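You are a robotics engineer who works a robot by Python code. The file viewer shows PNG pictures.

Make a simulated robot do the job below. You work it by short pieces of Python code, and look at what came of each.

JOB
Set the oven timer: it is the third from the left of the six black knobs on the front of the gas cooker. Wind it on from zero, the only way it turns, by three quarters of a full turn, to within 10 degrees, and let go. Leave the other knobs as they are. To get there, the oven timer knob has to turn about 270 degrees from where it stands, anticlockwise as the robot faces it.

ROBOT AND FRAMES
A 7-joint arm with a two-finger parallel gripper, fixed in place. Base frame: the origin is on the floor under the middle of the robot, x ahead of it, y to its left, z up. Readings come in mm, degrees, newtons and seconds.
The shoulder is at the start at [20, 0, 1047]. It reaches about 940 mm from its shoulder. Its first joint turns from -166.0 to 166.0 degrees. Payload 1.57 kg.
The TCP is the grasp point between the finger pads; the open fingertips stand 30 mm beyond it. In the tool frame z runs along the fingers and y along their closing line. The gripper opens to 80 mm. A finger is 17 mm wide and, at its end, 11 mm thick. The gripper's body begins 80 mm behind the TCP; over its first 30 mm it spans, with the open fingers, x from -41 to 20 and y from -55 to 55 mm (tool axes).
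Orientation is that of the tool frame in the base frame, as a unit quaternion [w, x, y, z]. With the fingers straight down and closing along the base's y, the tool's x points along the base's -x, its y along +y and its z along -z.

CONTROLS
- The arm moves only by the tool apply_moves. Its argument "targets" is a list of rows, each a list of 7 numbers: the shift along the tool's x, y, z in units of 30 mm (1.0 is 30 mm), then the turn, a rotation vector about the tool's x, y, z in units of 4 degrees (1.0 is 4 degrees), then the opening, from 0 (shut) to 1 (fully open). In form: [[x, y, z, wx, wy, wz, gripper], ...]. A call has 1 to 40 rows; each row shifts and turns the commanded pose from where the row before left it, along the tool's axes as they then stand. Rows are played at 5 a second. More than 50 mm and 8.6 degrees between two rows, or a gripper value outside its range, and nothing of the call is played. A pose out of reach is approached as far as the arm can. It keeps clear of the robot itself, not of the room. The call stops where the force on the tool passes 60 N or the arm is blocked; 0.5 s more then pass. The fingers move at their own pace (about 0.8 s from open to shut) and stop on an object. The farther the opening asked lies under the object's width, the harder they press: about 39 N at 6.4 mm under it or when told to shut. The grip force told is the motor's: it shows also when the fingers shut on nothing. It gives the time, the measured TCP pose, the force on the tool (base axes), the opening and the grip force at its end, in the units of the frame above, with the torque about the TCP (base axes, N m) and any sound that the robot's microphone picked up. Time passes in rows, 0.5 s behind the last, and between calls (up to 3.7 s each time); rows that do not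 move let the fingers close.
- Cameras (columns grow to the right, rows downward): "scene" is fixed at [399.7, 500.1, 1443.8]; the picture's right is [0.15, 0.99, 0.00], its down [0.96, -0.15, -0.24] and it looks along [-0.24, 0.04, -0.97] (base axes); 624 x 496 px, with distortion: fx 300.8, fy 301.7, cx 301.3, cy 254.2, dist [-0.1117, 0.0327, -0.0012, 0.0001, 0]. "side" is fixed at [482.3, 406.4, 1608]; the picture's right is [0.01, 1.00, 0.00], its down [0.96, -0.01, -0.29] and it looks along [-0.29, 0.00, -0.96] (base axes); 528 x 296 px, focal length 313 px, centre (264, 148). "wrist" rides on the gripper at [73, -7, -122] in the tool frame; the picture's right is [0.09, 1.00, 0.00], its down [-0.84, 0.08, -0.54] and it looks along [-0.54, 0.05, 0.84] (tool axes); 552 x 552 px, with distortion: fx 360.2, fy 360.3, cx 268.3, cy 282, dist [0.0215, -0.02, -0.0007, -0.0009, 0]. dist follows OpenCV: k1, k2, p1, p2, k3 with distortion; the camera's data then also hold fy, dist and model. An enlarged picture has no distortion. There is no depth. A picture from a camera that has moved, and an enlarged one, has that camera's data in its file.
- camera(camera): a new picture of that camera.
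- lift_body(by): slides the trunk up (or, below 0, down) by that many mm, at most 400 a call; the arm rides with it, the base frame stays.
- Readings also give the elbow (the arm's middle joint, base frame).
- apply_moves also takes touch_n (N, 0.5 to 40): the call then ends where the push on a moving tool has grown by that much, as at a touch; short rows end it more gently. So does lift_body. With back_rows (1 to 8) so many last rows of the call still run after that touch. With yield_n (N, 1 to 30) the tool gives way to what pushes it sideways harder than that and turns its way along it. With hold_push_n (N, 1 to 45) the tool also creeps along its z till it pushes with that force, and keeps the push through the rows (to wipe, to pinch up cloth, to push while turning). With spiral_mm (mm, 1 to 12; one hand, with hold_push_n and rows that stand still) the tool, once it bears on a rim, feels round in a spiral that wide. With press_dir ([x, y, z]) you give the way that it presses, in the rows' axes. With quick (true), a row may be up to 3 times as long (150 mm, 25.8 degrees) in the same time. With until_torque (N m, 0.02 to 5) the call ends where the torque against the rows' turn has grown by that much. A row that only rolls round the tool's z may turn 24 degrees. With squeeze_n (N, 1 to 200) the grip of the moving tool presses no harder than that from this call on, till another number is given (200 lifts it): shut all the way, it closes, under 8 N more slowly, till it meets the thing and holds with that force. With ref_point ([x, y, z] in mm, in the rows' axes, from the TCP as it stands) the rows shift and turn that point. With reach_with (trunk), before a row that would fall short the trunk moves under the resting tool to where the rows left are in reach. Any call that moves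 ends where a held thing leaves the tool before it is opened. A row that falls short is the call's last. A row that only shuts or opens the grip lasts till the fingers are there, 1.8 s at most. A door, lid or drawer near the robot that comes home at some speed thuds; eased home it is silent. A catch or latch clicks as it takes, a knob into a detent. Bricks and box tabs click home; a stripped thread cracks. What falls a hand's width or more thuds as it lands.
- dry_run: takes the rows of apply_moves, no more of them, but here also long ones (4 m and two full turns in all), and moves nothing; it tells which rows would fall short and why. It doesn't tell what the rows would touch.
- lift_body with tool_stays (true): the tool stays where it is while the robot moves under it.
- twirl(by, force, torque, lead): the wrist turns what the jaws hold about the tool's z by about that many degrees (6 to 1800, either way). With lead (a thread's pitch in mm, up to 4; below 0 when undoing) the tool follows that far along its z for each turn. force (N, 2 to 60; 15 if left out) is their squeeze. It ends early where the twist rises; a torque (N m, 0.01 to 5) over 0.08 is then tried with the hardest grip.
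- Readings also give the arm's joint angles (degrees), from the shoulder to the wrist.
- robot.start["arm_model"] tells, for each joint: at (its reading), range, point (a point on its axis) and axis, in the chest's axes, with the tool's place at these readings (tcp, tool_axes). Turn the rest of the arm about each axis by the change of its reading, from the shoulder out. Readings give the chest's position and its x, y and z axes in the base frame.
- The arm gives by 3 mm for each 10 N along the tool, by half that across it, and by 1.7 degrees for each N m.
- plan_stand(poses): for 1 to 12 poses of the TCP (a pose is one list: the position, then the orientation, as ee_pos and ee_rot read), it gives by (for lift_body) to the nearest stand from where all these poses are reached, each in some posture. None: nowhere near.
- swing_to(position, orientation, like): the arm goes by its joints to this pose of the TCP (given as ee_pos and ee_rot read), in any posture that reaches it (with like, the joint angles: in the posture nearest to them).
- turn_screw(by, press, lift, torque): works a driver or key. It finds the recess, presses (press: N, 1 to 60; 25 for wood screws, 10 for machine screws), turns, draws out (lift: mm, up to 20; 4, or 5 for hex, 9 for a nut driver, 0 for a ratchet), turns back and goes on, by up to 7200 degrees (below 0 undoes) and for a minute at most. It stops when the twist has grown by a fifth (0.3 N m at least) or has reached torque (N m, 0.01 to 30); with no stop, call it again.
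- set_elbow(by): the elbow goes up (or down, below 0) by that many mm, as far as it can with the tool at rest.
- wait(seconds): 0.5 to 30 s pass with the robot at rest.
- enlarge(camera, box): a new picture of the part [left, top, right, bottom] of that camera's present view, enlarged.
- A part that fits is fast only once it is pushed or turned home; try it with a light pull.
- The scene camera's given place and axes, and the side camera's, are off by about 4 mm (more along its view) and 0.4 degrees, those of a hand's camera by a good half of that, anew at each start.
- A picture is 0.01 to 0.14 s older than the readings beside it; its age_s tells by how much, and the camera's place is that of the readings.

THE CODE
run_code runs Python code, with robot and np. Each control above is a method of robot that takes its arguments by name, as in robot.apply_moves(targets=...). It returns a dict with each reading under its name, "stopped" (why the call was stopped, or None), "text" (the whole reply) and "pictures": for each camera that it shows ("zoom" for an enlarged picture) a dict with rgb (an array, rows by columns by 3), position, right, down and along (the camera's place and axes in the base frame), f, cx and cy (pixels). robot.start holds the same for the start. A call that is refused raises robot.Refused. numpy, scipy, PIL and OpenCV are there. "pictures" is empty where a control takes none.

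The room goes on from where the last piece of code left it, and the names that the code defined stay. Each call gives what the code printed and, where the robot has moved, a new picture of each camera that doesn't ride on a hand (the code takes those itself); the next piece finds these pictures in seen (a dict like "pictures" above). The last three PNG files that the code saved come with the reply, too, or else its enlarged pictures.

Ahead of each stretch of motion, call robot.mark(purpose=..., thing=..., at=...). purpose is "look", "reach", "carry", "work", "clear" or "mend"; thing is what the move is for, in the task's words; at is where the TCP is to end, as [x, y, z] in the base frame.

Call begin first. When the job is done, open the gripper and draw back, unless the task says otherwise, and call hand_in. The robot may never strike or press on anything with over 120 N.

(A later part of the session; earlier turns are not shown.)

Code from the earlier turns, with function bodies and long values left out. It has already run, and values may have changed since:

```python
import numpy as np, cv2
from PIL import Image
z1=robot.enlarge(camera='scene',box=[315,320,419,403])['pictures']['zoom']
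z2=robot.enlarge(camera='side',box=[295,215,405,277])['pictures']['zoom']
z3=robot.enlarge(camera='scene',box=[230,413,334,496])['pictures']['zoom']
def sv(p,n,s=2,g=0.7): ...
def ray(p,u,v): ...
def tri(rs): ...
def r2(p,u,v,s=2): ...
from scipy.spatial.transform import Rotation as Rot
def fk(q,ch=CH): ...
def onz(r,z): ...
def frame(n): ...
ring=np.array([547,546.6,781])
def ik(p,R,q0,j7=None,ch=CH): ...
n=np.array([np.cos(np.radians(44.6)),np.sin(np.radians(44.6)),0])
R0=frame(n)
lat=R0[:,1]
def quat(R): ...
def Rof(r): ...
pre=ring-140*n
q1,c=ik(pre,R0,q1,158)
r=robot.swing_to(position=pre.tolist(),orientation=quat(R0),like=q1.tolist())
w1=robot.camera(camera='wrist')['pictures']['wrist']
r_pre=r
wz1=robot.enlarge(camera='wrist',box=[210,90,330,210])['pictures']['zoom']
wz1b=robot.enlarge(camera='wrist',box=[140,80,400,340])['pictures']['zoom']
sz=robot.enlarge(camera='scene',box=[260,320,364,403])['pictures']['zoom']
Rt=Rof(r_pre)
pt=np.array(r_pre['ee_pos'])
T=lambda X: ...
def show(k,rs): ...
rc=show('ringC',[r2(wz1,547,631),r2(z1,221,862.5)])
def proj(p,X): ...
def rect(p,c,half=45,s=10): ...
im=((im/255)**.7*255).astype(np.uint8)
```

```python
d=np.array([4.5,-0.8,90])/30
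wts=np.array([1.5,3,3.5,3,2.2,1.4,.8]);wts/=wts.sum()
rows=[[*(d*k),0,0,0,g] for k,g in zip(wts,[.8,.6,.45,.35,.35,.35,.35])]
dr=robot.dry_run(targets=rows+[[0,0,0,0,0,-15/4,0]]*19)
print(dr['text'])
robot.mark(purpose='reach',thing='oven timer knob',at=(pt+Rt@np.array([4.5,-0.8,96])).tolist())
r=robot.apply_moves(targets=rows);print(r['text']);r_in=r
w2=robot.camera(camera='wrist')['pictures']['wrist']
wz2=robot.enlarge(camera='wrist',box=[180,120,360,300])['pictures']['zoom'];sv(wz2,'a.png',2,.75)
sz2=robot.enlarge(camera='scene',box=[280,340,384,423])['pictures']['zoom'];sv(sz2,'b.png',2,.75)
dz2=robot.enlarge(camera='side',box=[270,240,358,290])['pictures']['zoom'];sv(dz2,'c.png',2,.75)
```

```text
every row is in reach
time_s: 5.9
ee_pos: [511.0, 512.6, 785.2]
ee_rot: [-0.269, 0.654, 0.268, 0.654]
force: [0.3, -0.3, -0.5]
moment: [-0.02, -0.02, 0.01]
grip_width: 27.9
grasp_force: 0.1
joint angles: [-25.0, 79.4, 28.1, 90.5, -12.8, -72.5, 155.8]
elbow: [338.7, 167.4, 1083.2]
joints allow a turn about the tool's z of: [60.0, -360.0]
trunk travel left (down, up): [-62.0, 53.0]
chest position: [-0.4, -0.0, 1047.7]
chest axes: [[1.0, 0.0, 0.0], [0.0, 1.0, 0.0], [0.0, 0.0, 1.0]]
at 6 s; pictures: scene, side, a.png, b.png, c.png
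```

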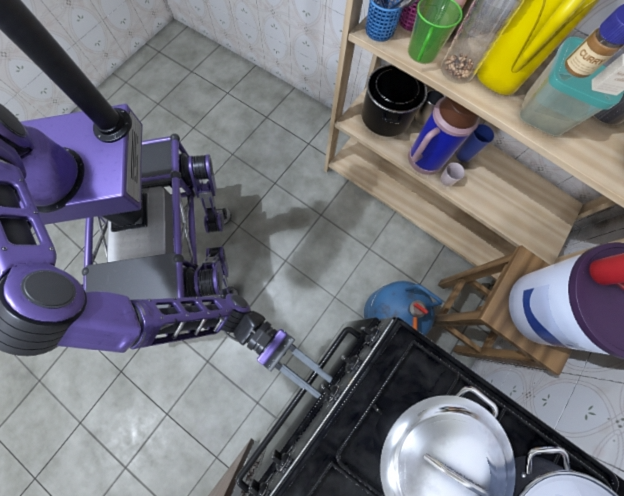

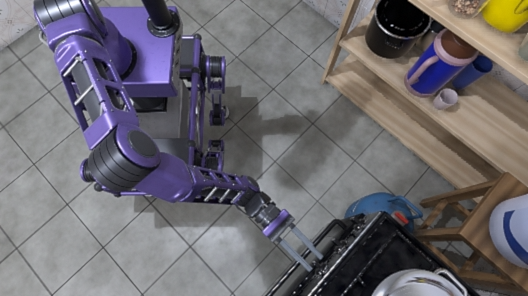

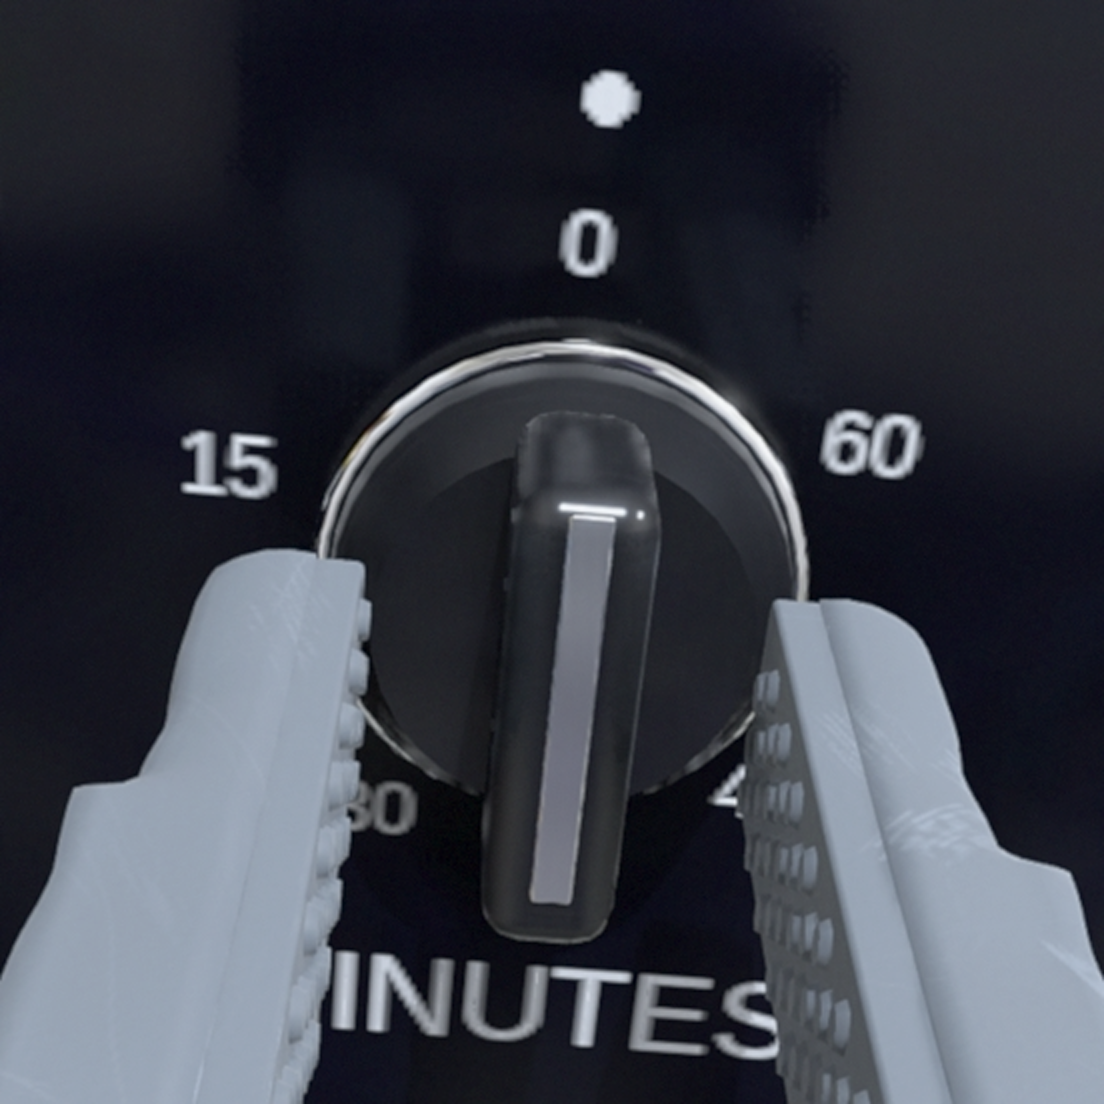

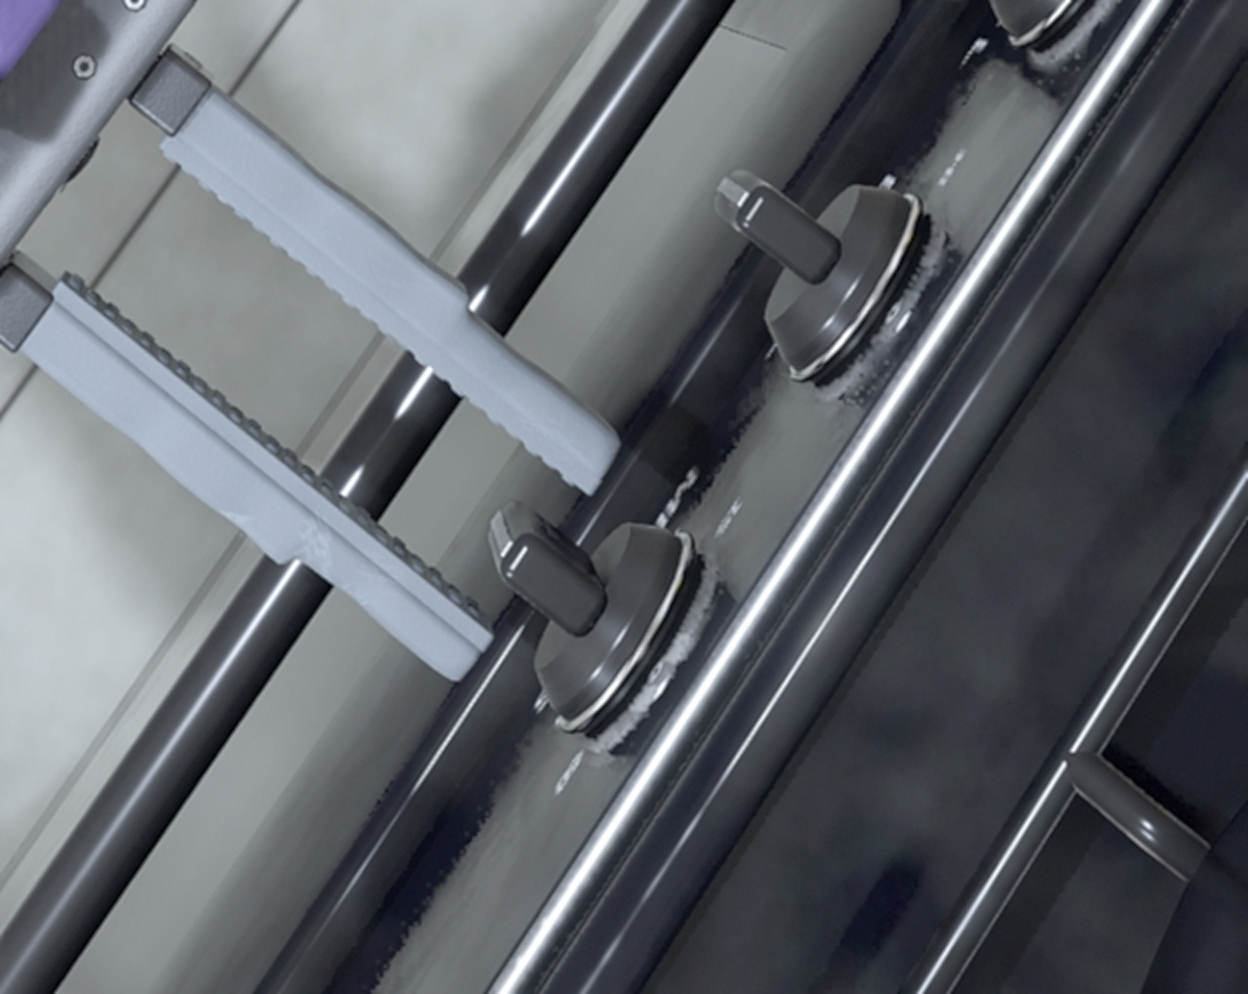

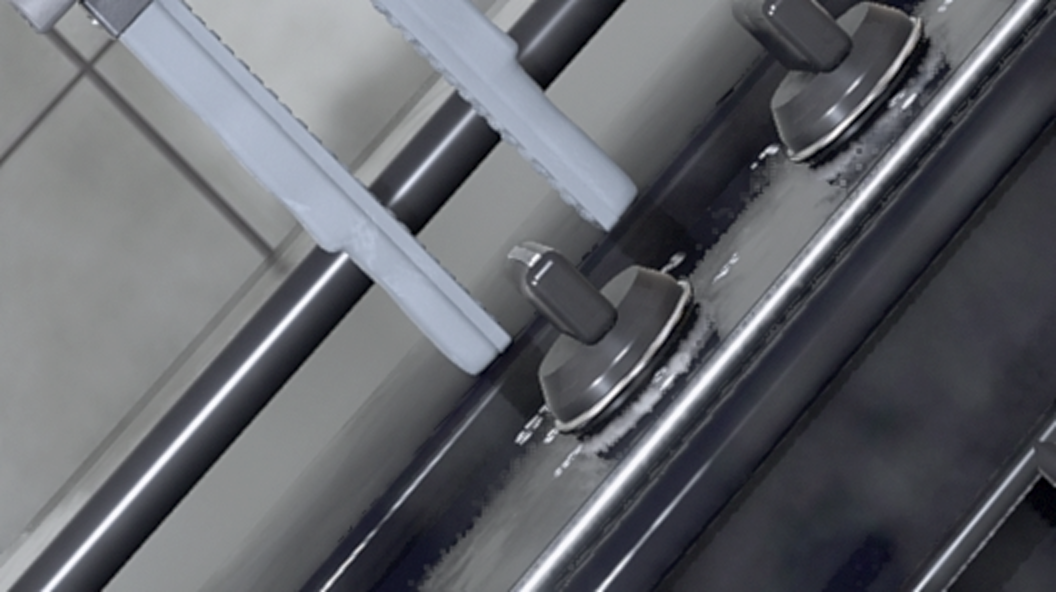

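```python
Rt=Rof(r_in);pt=np.array(r_in['ee_pos'])
show('Ltip',[r2(wz2,364,563),r2(sz2,591,495)])
show('Rtip',[r2(wz2,776,601),r2(sz2,492,637)])
show('stripe top',[r2(wz2,593,516),r2(sz2,499,567)])
show('stripe bot',[r2(wz2,551,903),r2(sz2,495,520)])
show('ring',[r2(wz2,562,572),r2(sz2,624,631)])
print('wrist-wrist')
show('dot',[r2(wz2,610,99),r2(wz1,596,99)])
a=show('stripe top',[r2(wz2,593,516),r2(wz1,576,498)])
b=show('stripe bot',[r2(wz2,551,903),r2(wz1,535,934)])
print(T((a+b)/2))
rc2=show('ring',[r2(wz2,562,580),r2(wz1,547,638)])
ims=[]
for p in (wz1,wz2):
    im=rect(p,rc2,30);im=((im/255)**.6*255).astype(np.uint8)
    cv2.circle(im,(300,300),203,(255,0,0),1);cv2.line(im,(300,0),(300,600),(0,255,0),1);cv2.line(im,(0,300),(600,300),(0,255,0),1);ims.append(im)
Image.fromarray(np.hstack(ims)).save('a.png')
for k,uv in {'Lt':(364,563),'Rt':(776,601)}.items():
    o,d=r2(wz2,*uv);o=T(o);d=Rt.T@d;print(k,o+d*(30-o[2])/d[2])
sv(w2,'b.png',2,.8)
```

```text
Ltip [519.17 540.59 796.68] tool [ 11.45 -14.19  25.49] [0.81 0.81]
Rtip [539.56 519.04 796.7 ] tool [11.5  15.47 24.85] [0.65 0.65]
stripe top [525.72 523.06 804.63] tool [19.42  2.88 17.83] [0.88 0.88]
stripe bot [524.48 523.78 774.69] tool [-10.52   1.53  17.44] [0.43 0.43]
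ring [543.62 543.16 789.56] tool [ 4.34  1.17 44.69] [0.49 0.49]
wrist-wrist
dot [544.6  543.75 825.4 ] tool [40.17  1.39 45.81] [0.35 0.35]
stripe top [524.04 523.15 804.91] tool [19.7   1.63 16.7 ] [0.31 0.31]
stripe bot [523.19 522.44 775.79] tool [-9.42  1.58 15.58] [0.26 0.26]
[ 5.14  1.6  16.14]
ring [544.23 543.4  788.64] tool [ 3.42  1.43 45.29] [0.33 0.33]
Lt [  9.72 -13.58  30.  ]
Rt [ 9.44 16.93 30.  ]
at 6 s; pictures: a.png, b.png
```

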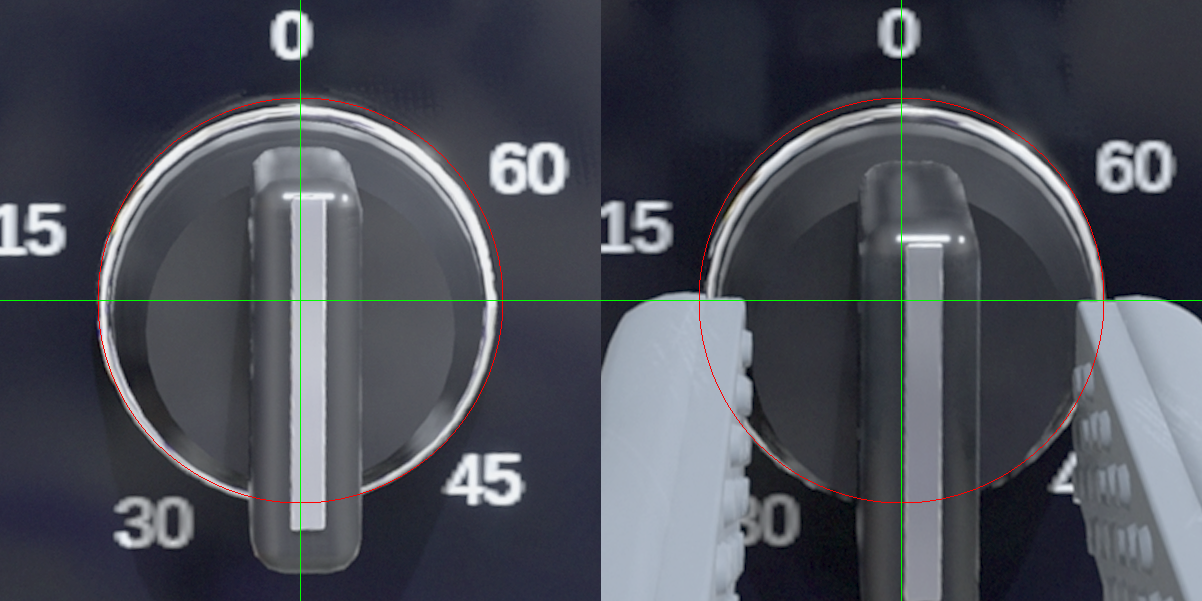

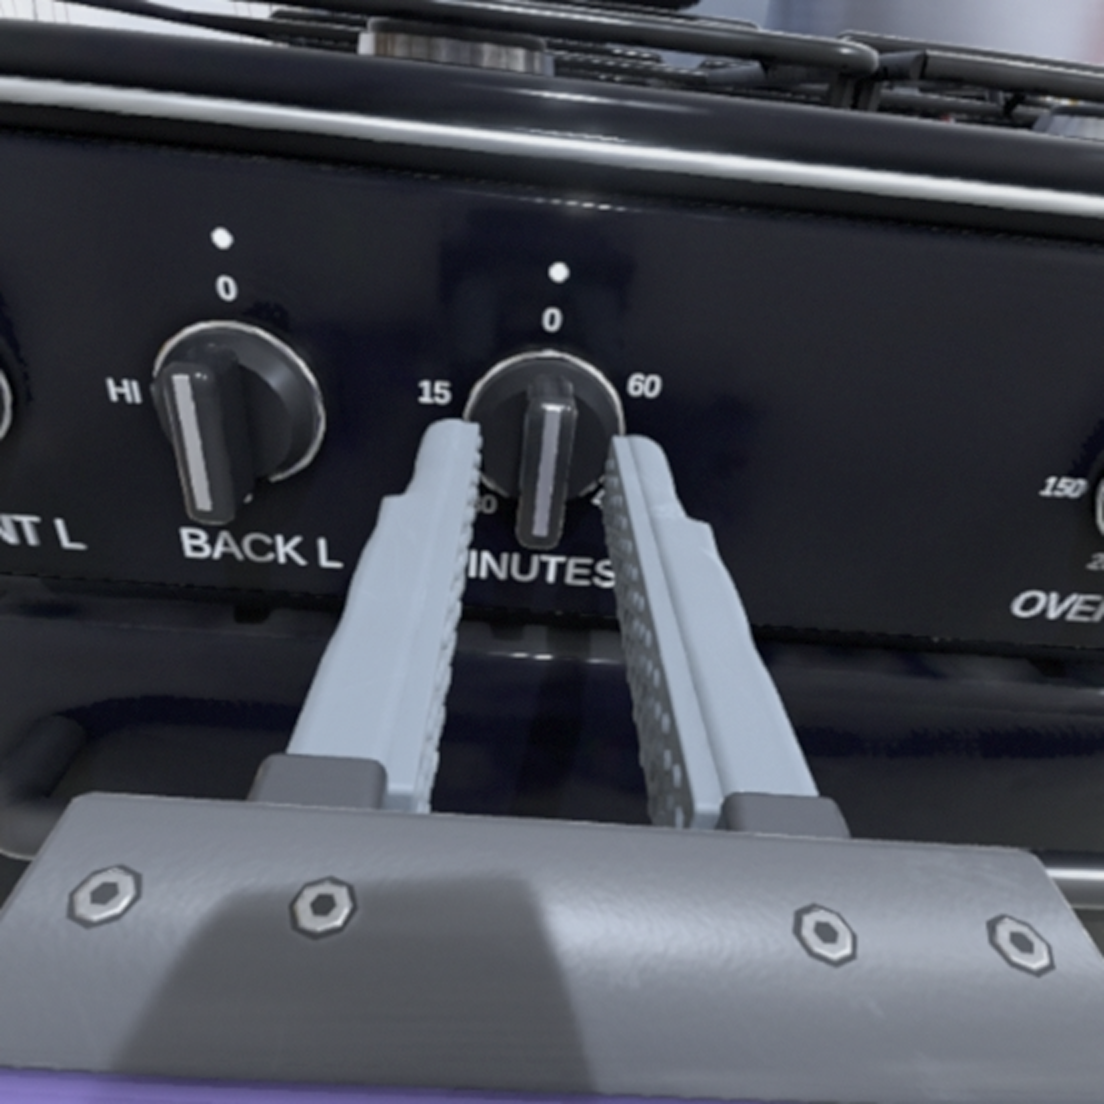

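```python
d=np.array([0.4,0.2,7.5])
robot.mark(purpose='reach',thing='oven timer knob',at=(pt+Rt@d).tolist())
rows=[[*(d/30*.6),0,0,0,.28],[*(d/30*.4),0,0,0,.2],[0,0,0,0,0,0,0]]
r=robot.apply_moves(targets=rows,squeeze_n=30);print(r['text']);r_g=r
wz3=robot.enlarge(camera='wrist',box=[180,120,360,300])['pictures']['zoom'];sv(wz3,'a.png',2,.75)
sz3=robot.enlarge(camera='scene',box=[280,340,384,423])['pictures']['zoom'];sv(sz3,'b.png',2,.75)
steps=[5,10]+[15]*16+[10,5];print(sum(steps))
turn=[[0,0,0,0,0,-s/4,0] for s in steps]
print(robot.dry_run(targets=turn)['text'])
```

```text
time_s: 7.2
ee_pos: [515.7, 517.7, 786.2]
ee_rot: [-0.268, 0.654, 0.269, 0.654]
force: [-0.5, -0.2, 0.2]
moment: [-0.01, -0.03, 0.1]
grip_width: 9.9
grasp_force: 30.4
joint angles: [-24.5, 79.8, 29.0, 89.0, -13.7, -70.8, 155.3]
elbow: [342.0, 166.0, 1080.0]
joints allow a turn about the tool's z of: [60.0, -360.0]
trunk travel left (down, up): [-62.0, 53.0]
chest position: [0.4, -0.3, 1045.5]
chest axes: [[1.0, 0.0, 0.0], [0.0, 1.0, 0.0], [0.0, 0.0, 1.0]]
270
every row is in reach
at 7 s; pictures: scene, side, a.png, b.png
```

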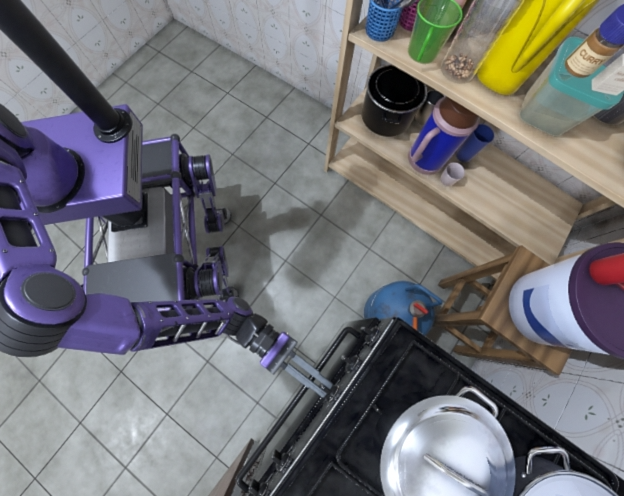

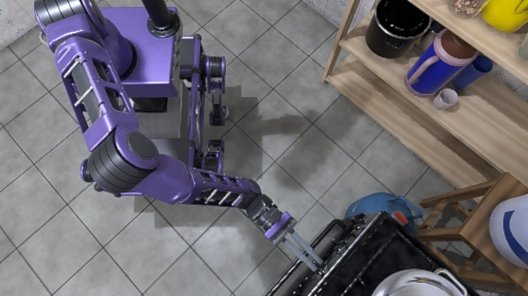

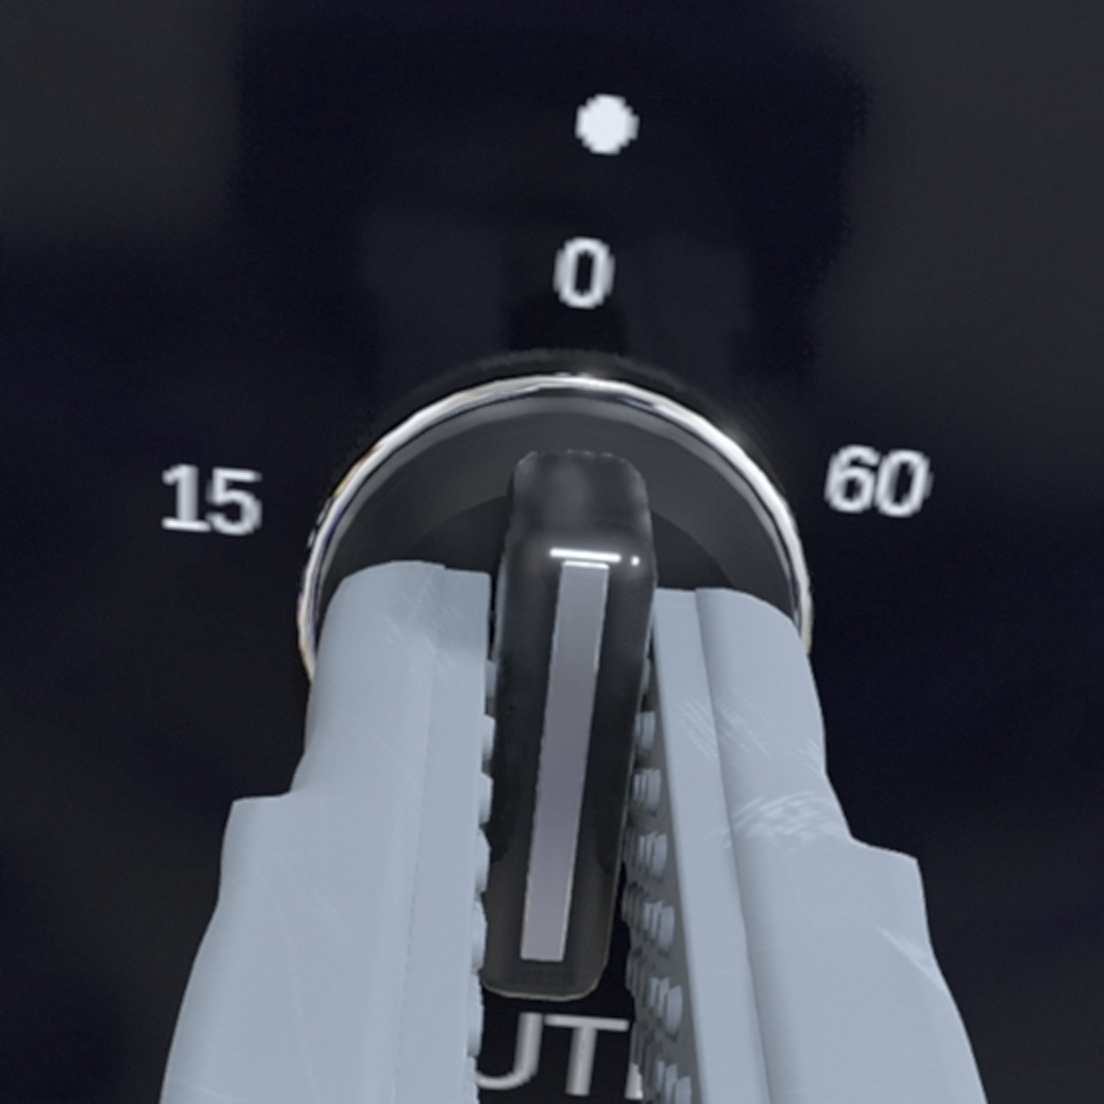

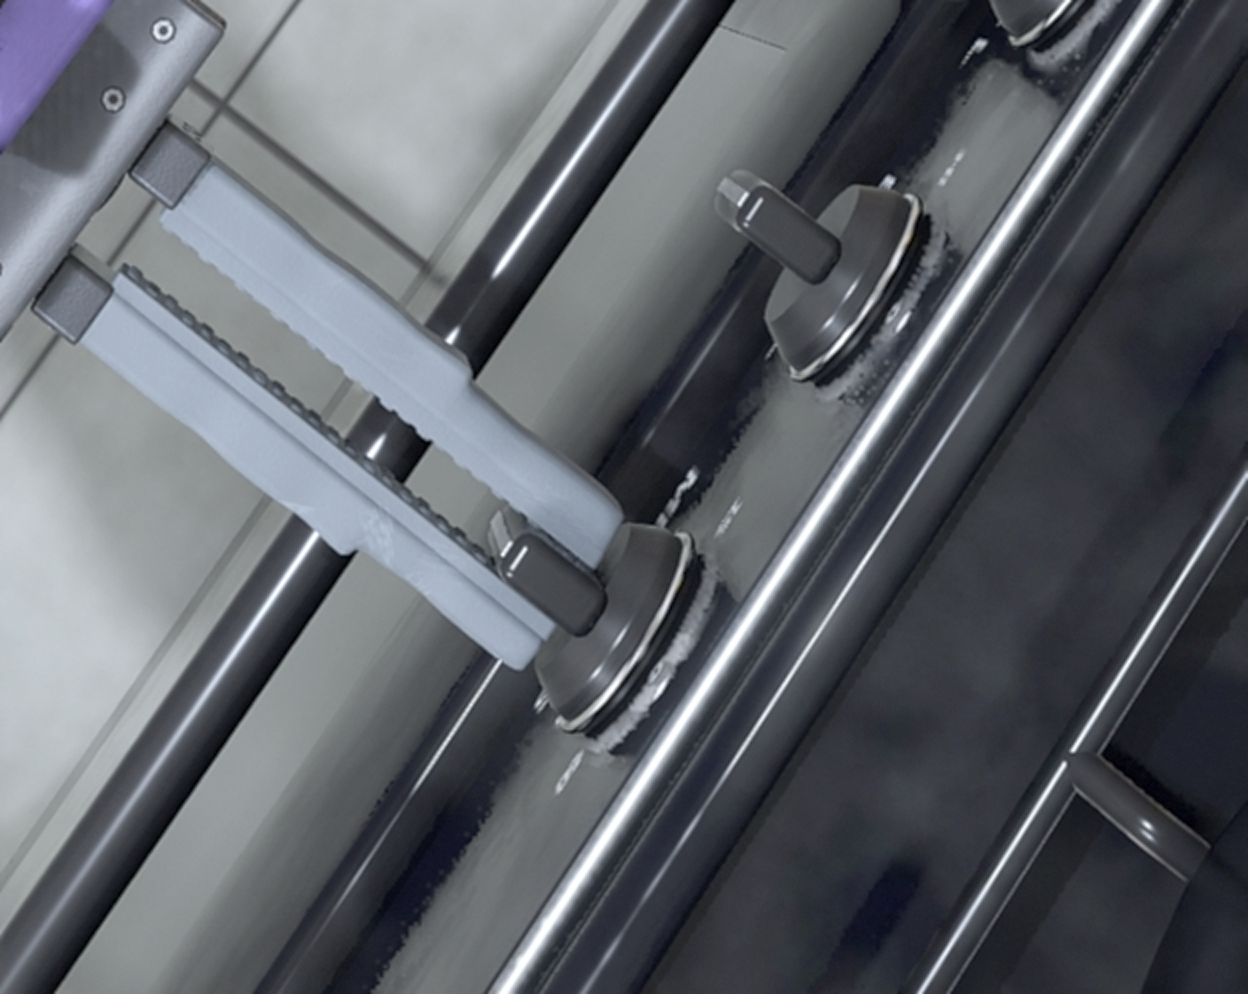

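```python
robot.mark(purpose='work',thing='oven timer knob',at=list(r_g['ee_pos']))
r=robot.apply_moves(targets=turn,until_torque=0.8);print(r['text']);r_t=r
print('roll',np.degrees(Rot.from_matrix(Rof(r_g).T@Rof(r)).as_rotvec()))
wz4=robot.enlarge(camera='wrist',box=[180,120,360,300])['pictures']['zoom'];sv(wz4,'a.png',2,.75)
sz4=robot.enlarge(camera='scene',box=[280,340,384,423])['pictures']['zoom'];sv(sz4,'b.png',2,.75)
```

```text
time_s: 11.7
ee_pos: [516.0, 517.5, 784.5]
ee_rot: [-0.652, 0.653, -0.271, 0.273]
force: [2.4, -0.5, 0.0]
moment: [0.08, -0.02, 0.04]
grip_width: 9.9
grasp_force: 31.0
joint angles: [-86.2, 95.4, -54.2, 88.8, 31.2, -59.2, -42.9]
elbow: [72.4, 353.4, 995.2]
joints allow a turn about the tool's z of: [330.0, -150.0]
trunk travel left (down, up): [-62.0, 53.0]
chest position: [0.8, 0.4, 1046.9]
chest axes: [[1.0, 0.0, -0.0005], [0.0, 1.0, -0.0003], [0.0005, 0.0003, 1.0]]
roll [ 0.09 -0.06 89.89]
at 12 s; pictures: scene, side, a.png, b.png
```

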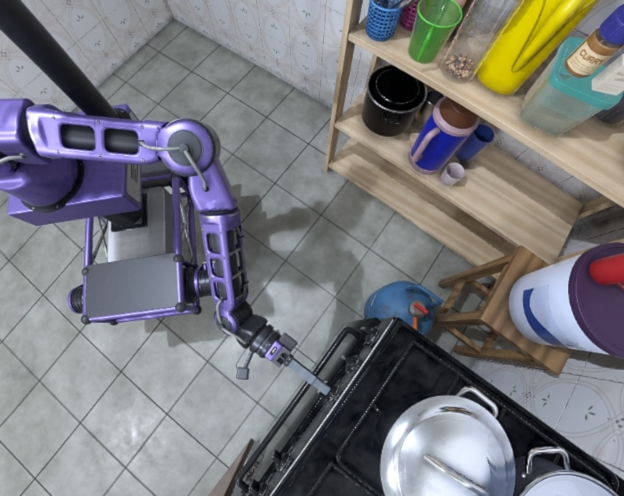

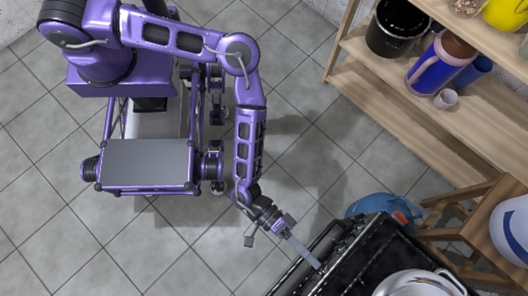

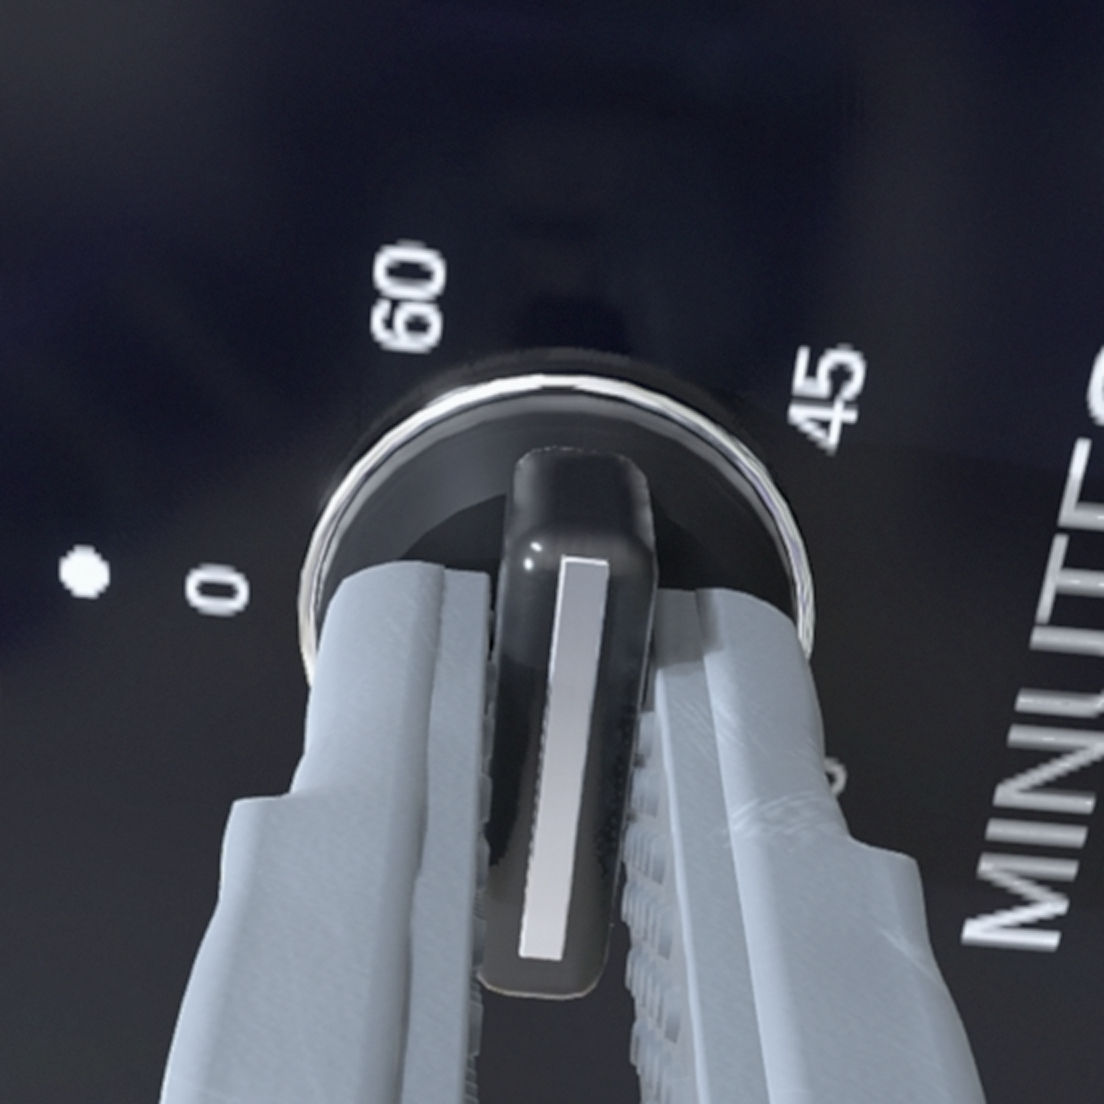

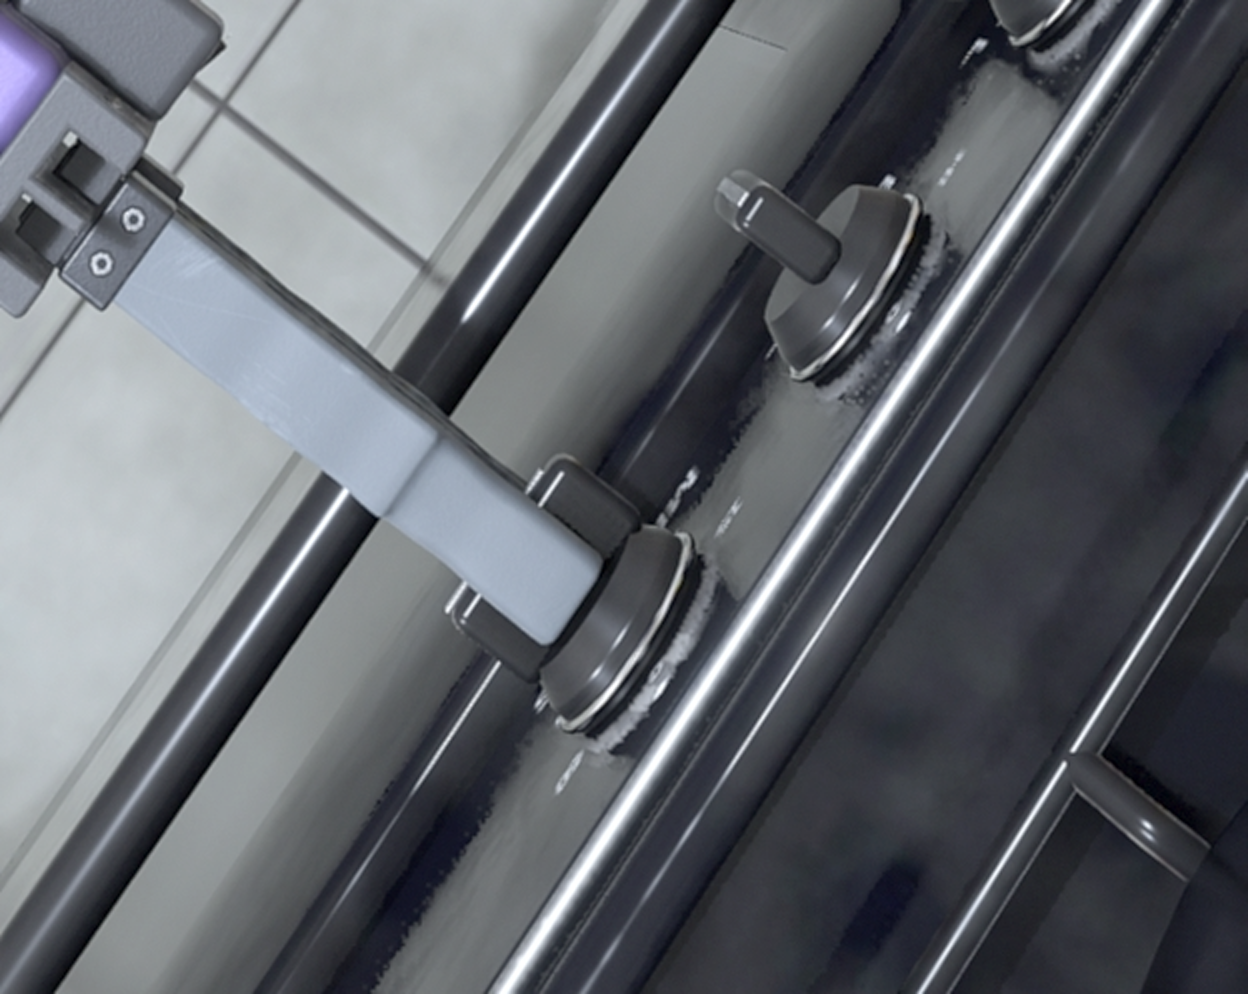

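```python
back=[0,0,5,14,22,24,20,10,5]
ops=[.3,.5,.7,.9,1,1,1,1,1]
rows=[[0,0,-b/30,0,0,0,g] for b,g in zip(back[1:],ops[1:])]
robot.mark(purpose='clear',thing='oven timer knob',at=(np.array(r_t['ee_pos'])-sum(back)*Rof(r_t)[:,2]).tolist())
r=robot.apply_moves(targets=rows);print(r['text'])
w5=robot.camera(camera='wrist')['pictures']['wrist'];sv(w5,'a.png',2,.75)
u,v=proj(w5,rc2);u=int(u);v=int(v)
wz5=robot.enlarge(camera='wrist',box=[u-70,v-70,u+70,v+70])['pictures']['zoom']
im=rect(wz5,rc2);im=((im/255)**.7*255).astype(np.uint8)
cv2.line(im,(0,450),(900,450),(0,255,0),1);Image.fromarray(im).save('b.png')
sv(robot.enlarge(camera='scene',box=[220,300,420,496])['pictures']['zoom'],'c.png',2,.7)
```

```text
time_s: 14.1
ee_pos: [444.8, 448.1, 785.0]
ee_rot: [-0.652, 0.653, -0.27, 0.274]
force: [-0.8, 0.7, 0.2]
moment: [-0.05, 0.01, 0.03]
grip_width: 80.2
grasp_force: 0.1
joint angles: [-94.9, 93.5, -49.6, 109.0, 33.9, -71.3, -38.9]
elbow: [15.4, 359.4, 1003.4]
joints allow a turn about the tool's z of: [340.0, -50.0]
trunk travel left (down, up): [-62.0, 53.0]
chest position: [0.4, 0.2, 1046.9]
chest axes: [[1.0, 0.0, 0.0], [0.0, 1.0, 0.0], [0.0, 0.0, 1.0]]
at 14 s; pictures: scene, side, a.png, b.png, c.png
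```

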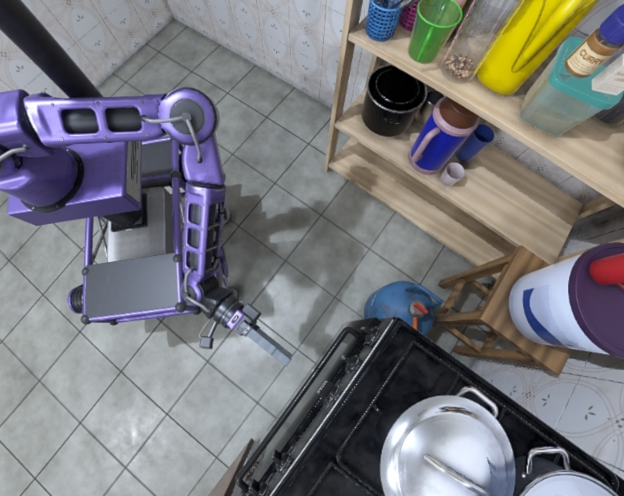

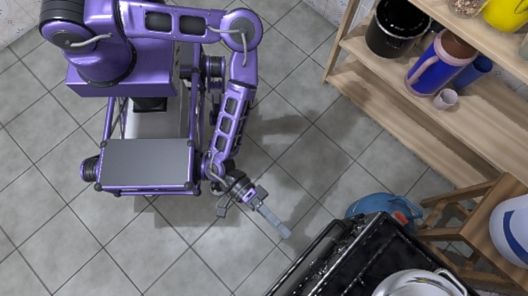

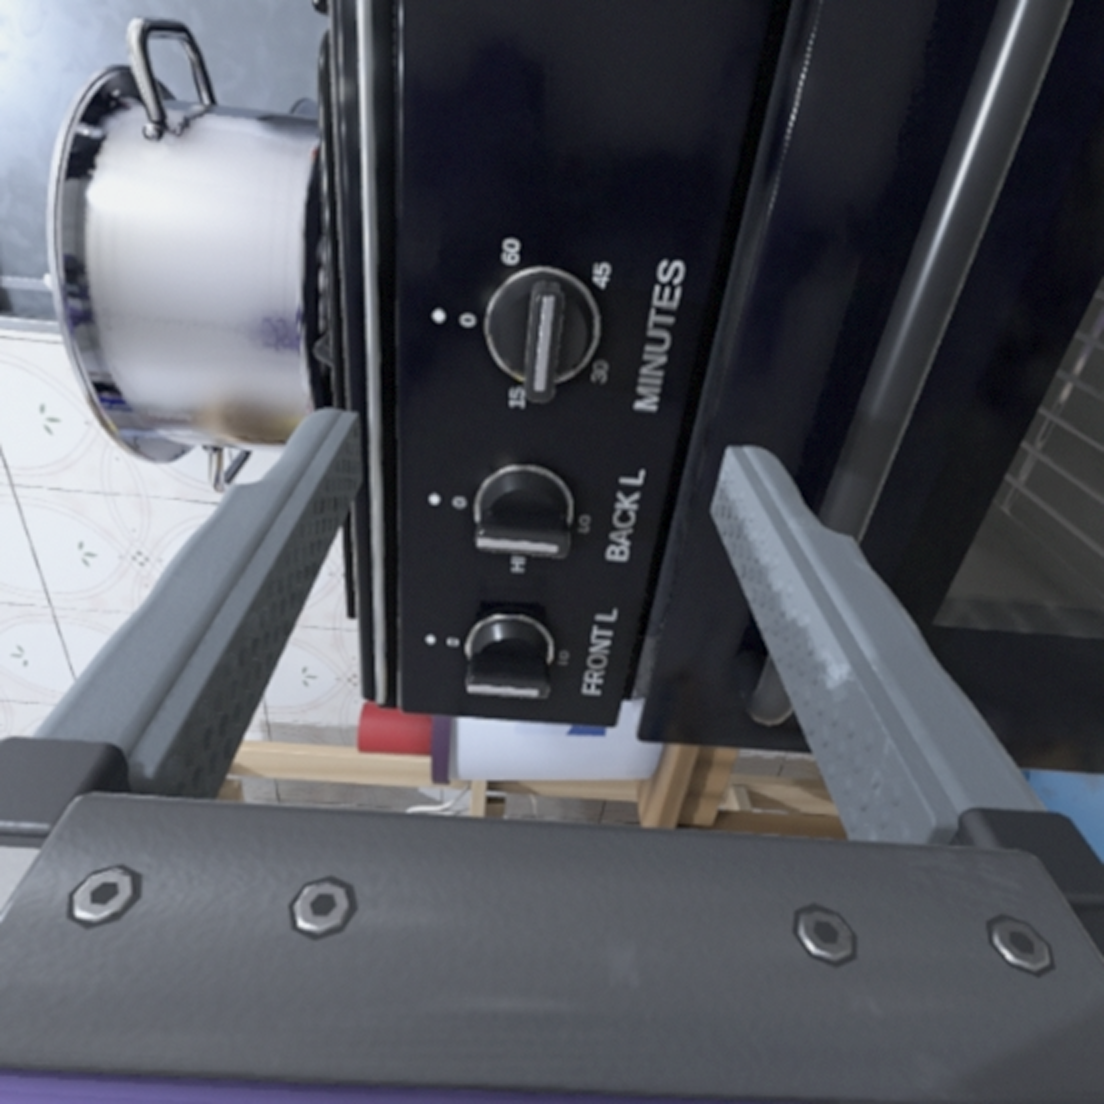

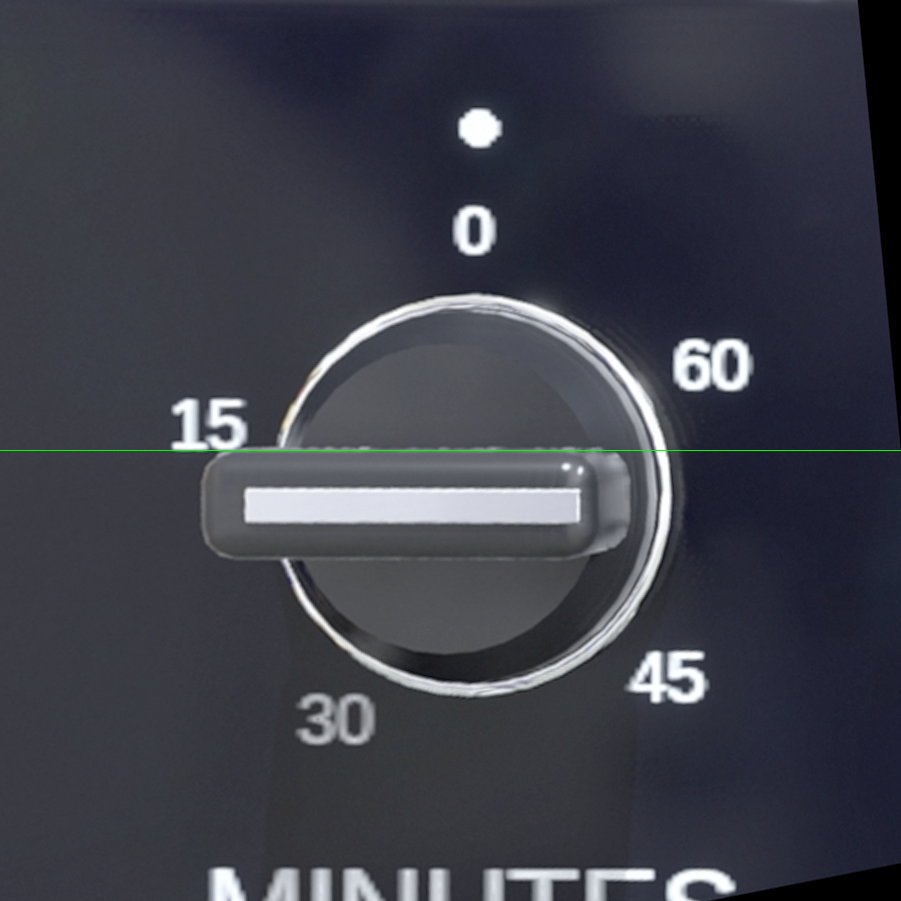

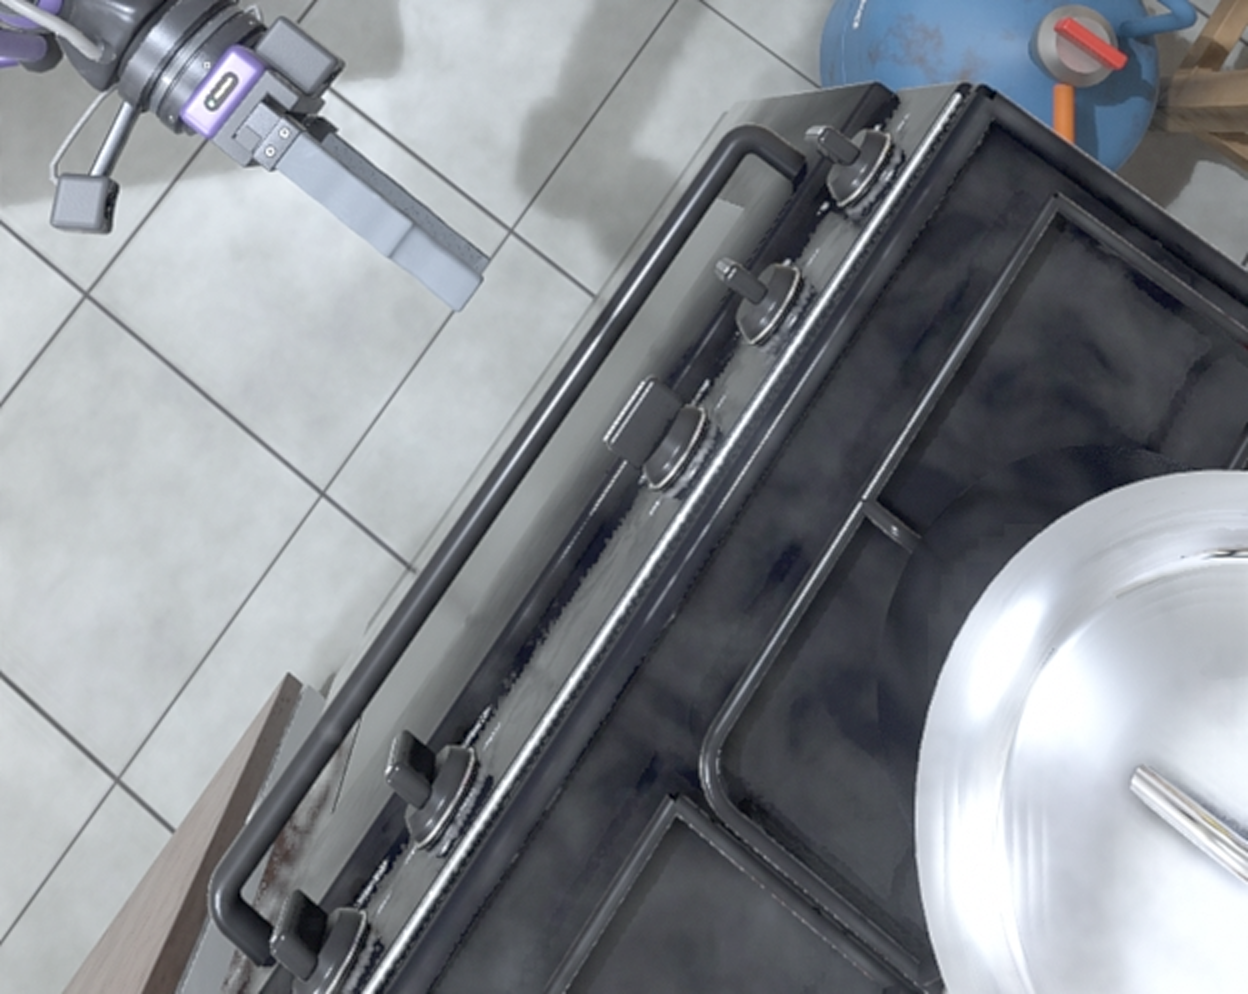

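Request:
hand_in()

```text
Handed in.
```

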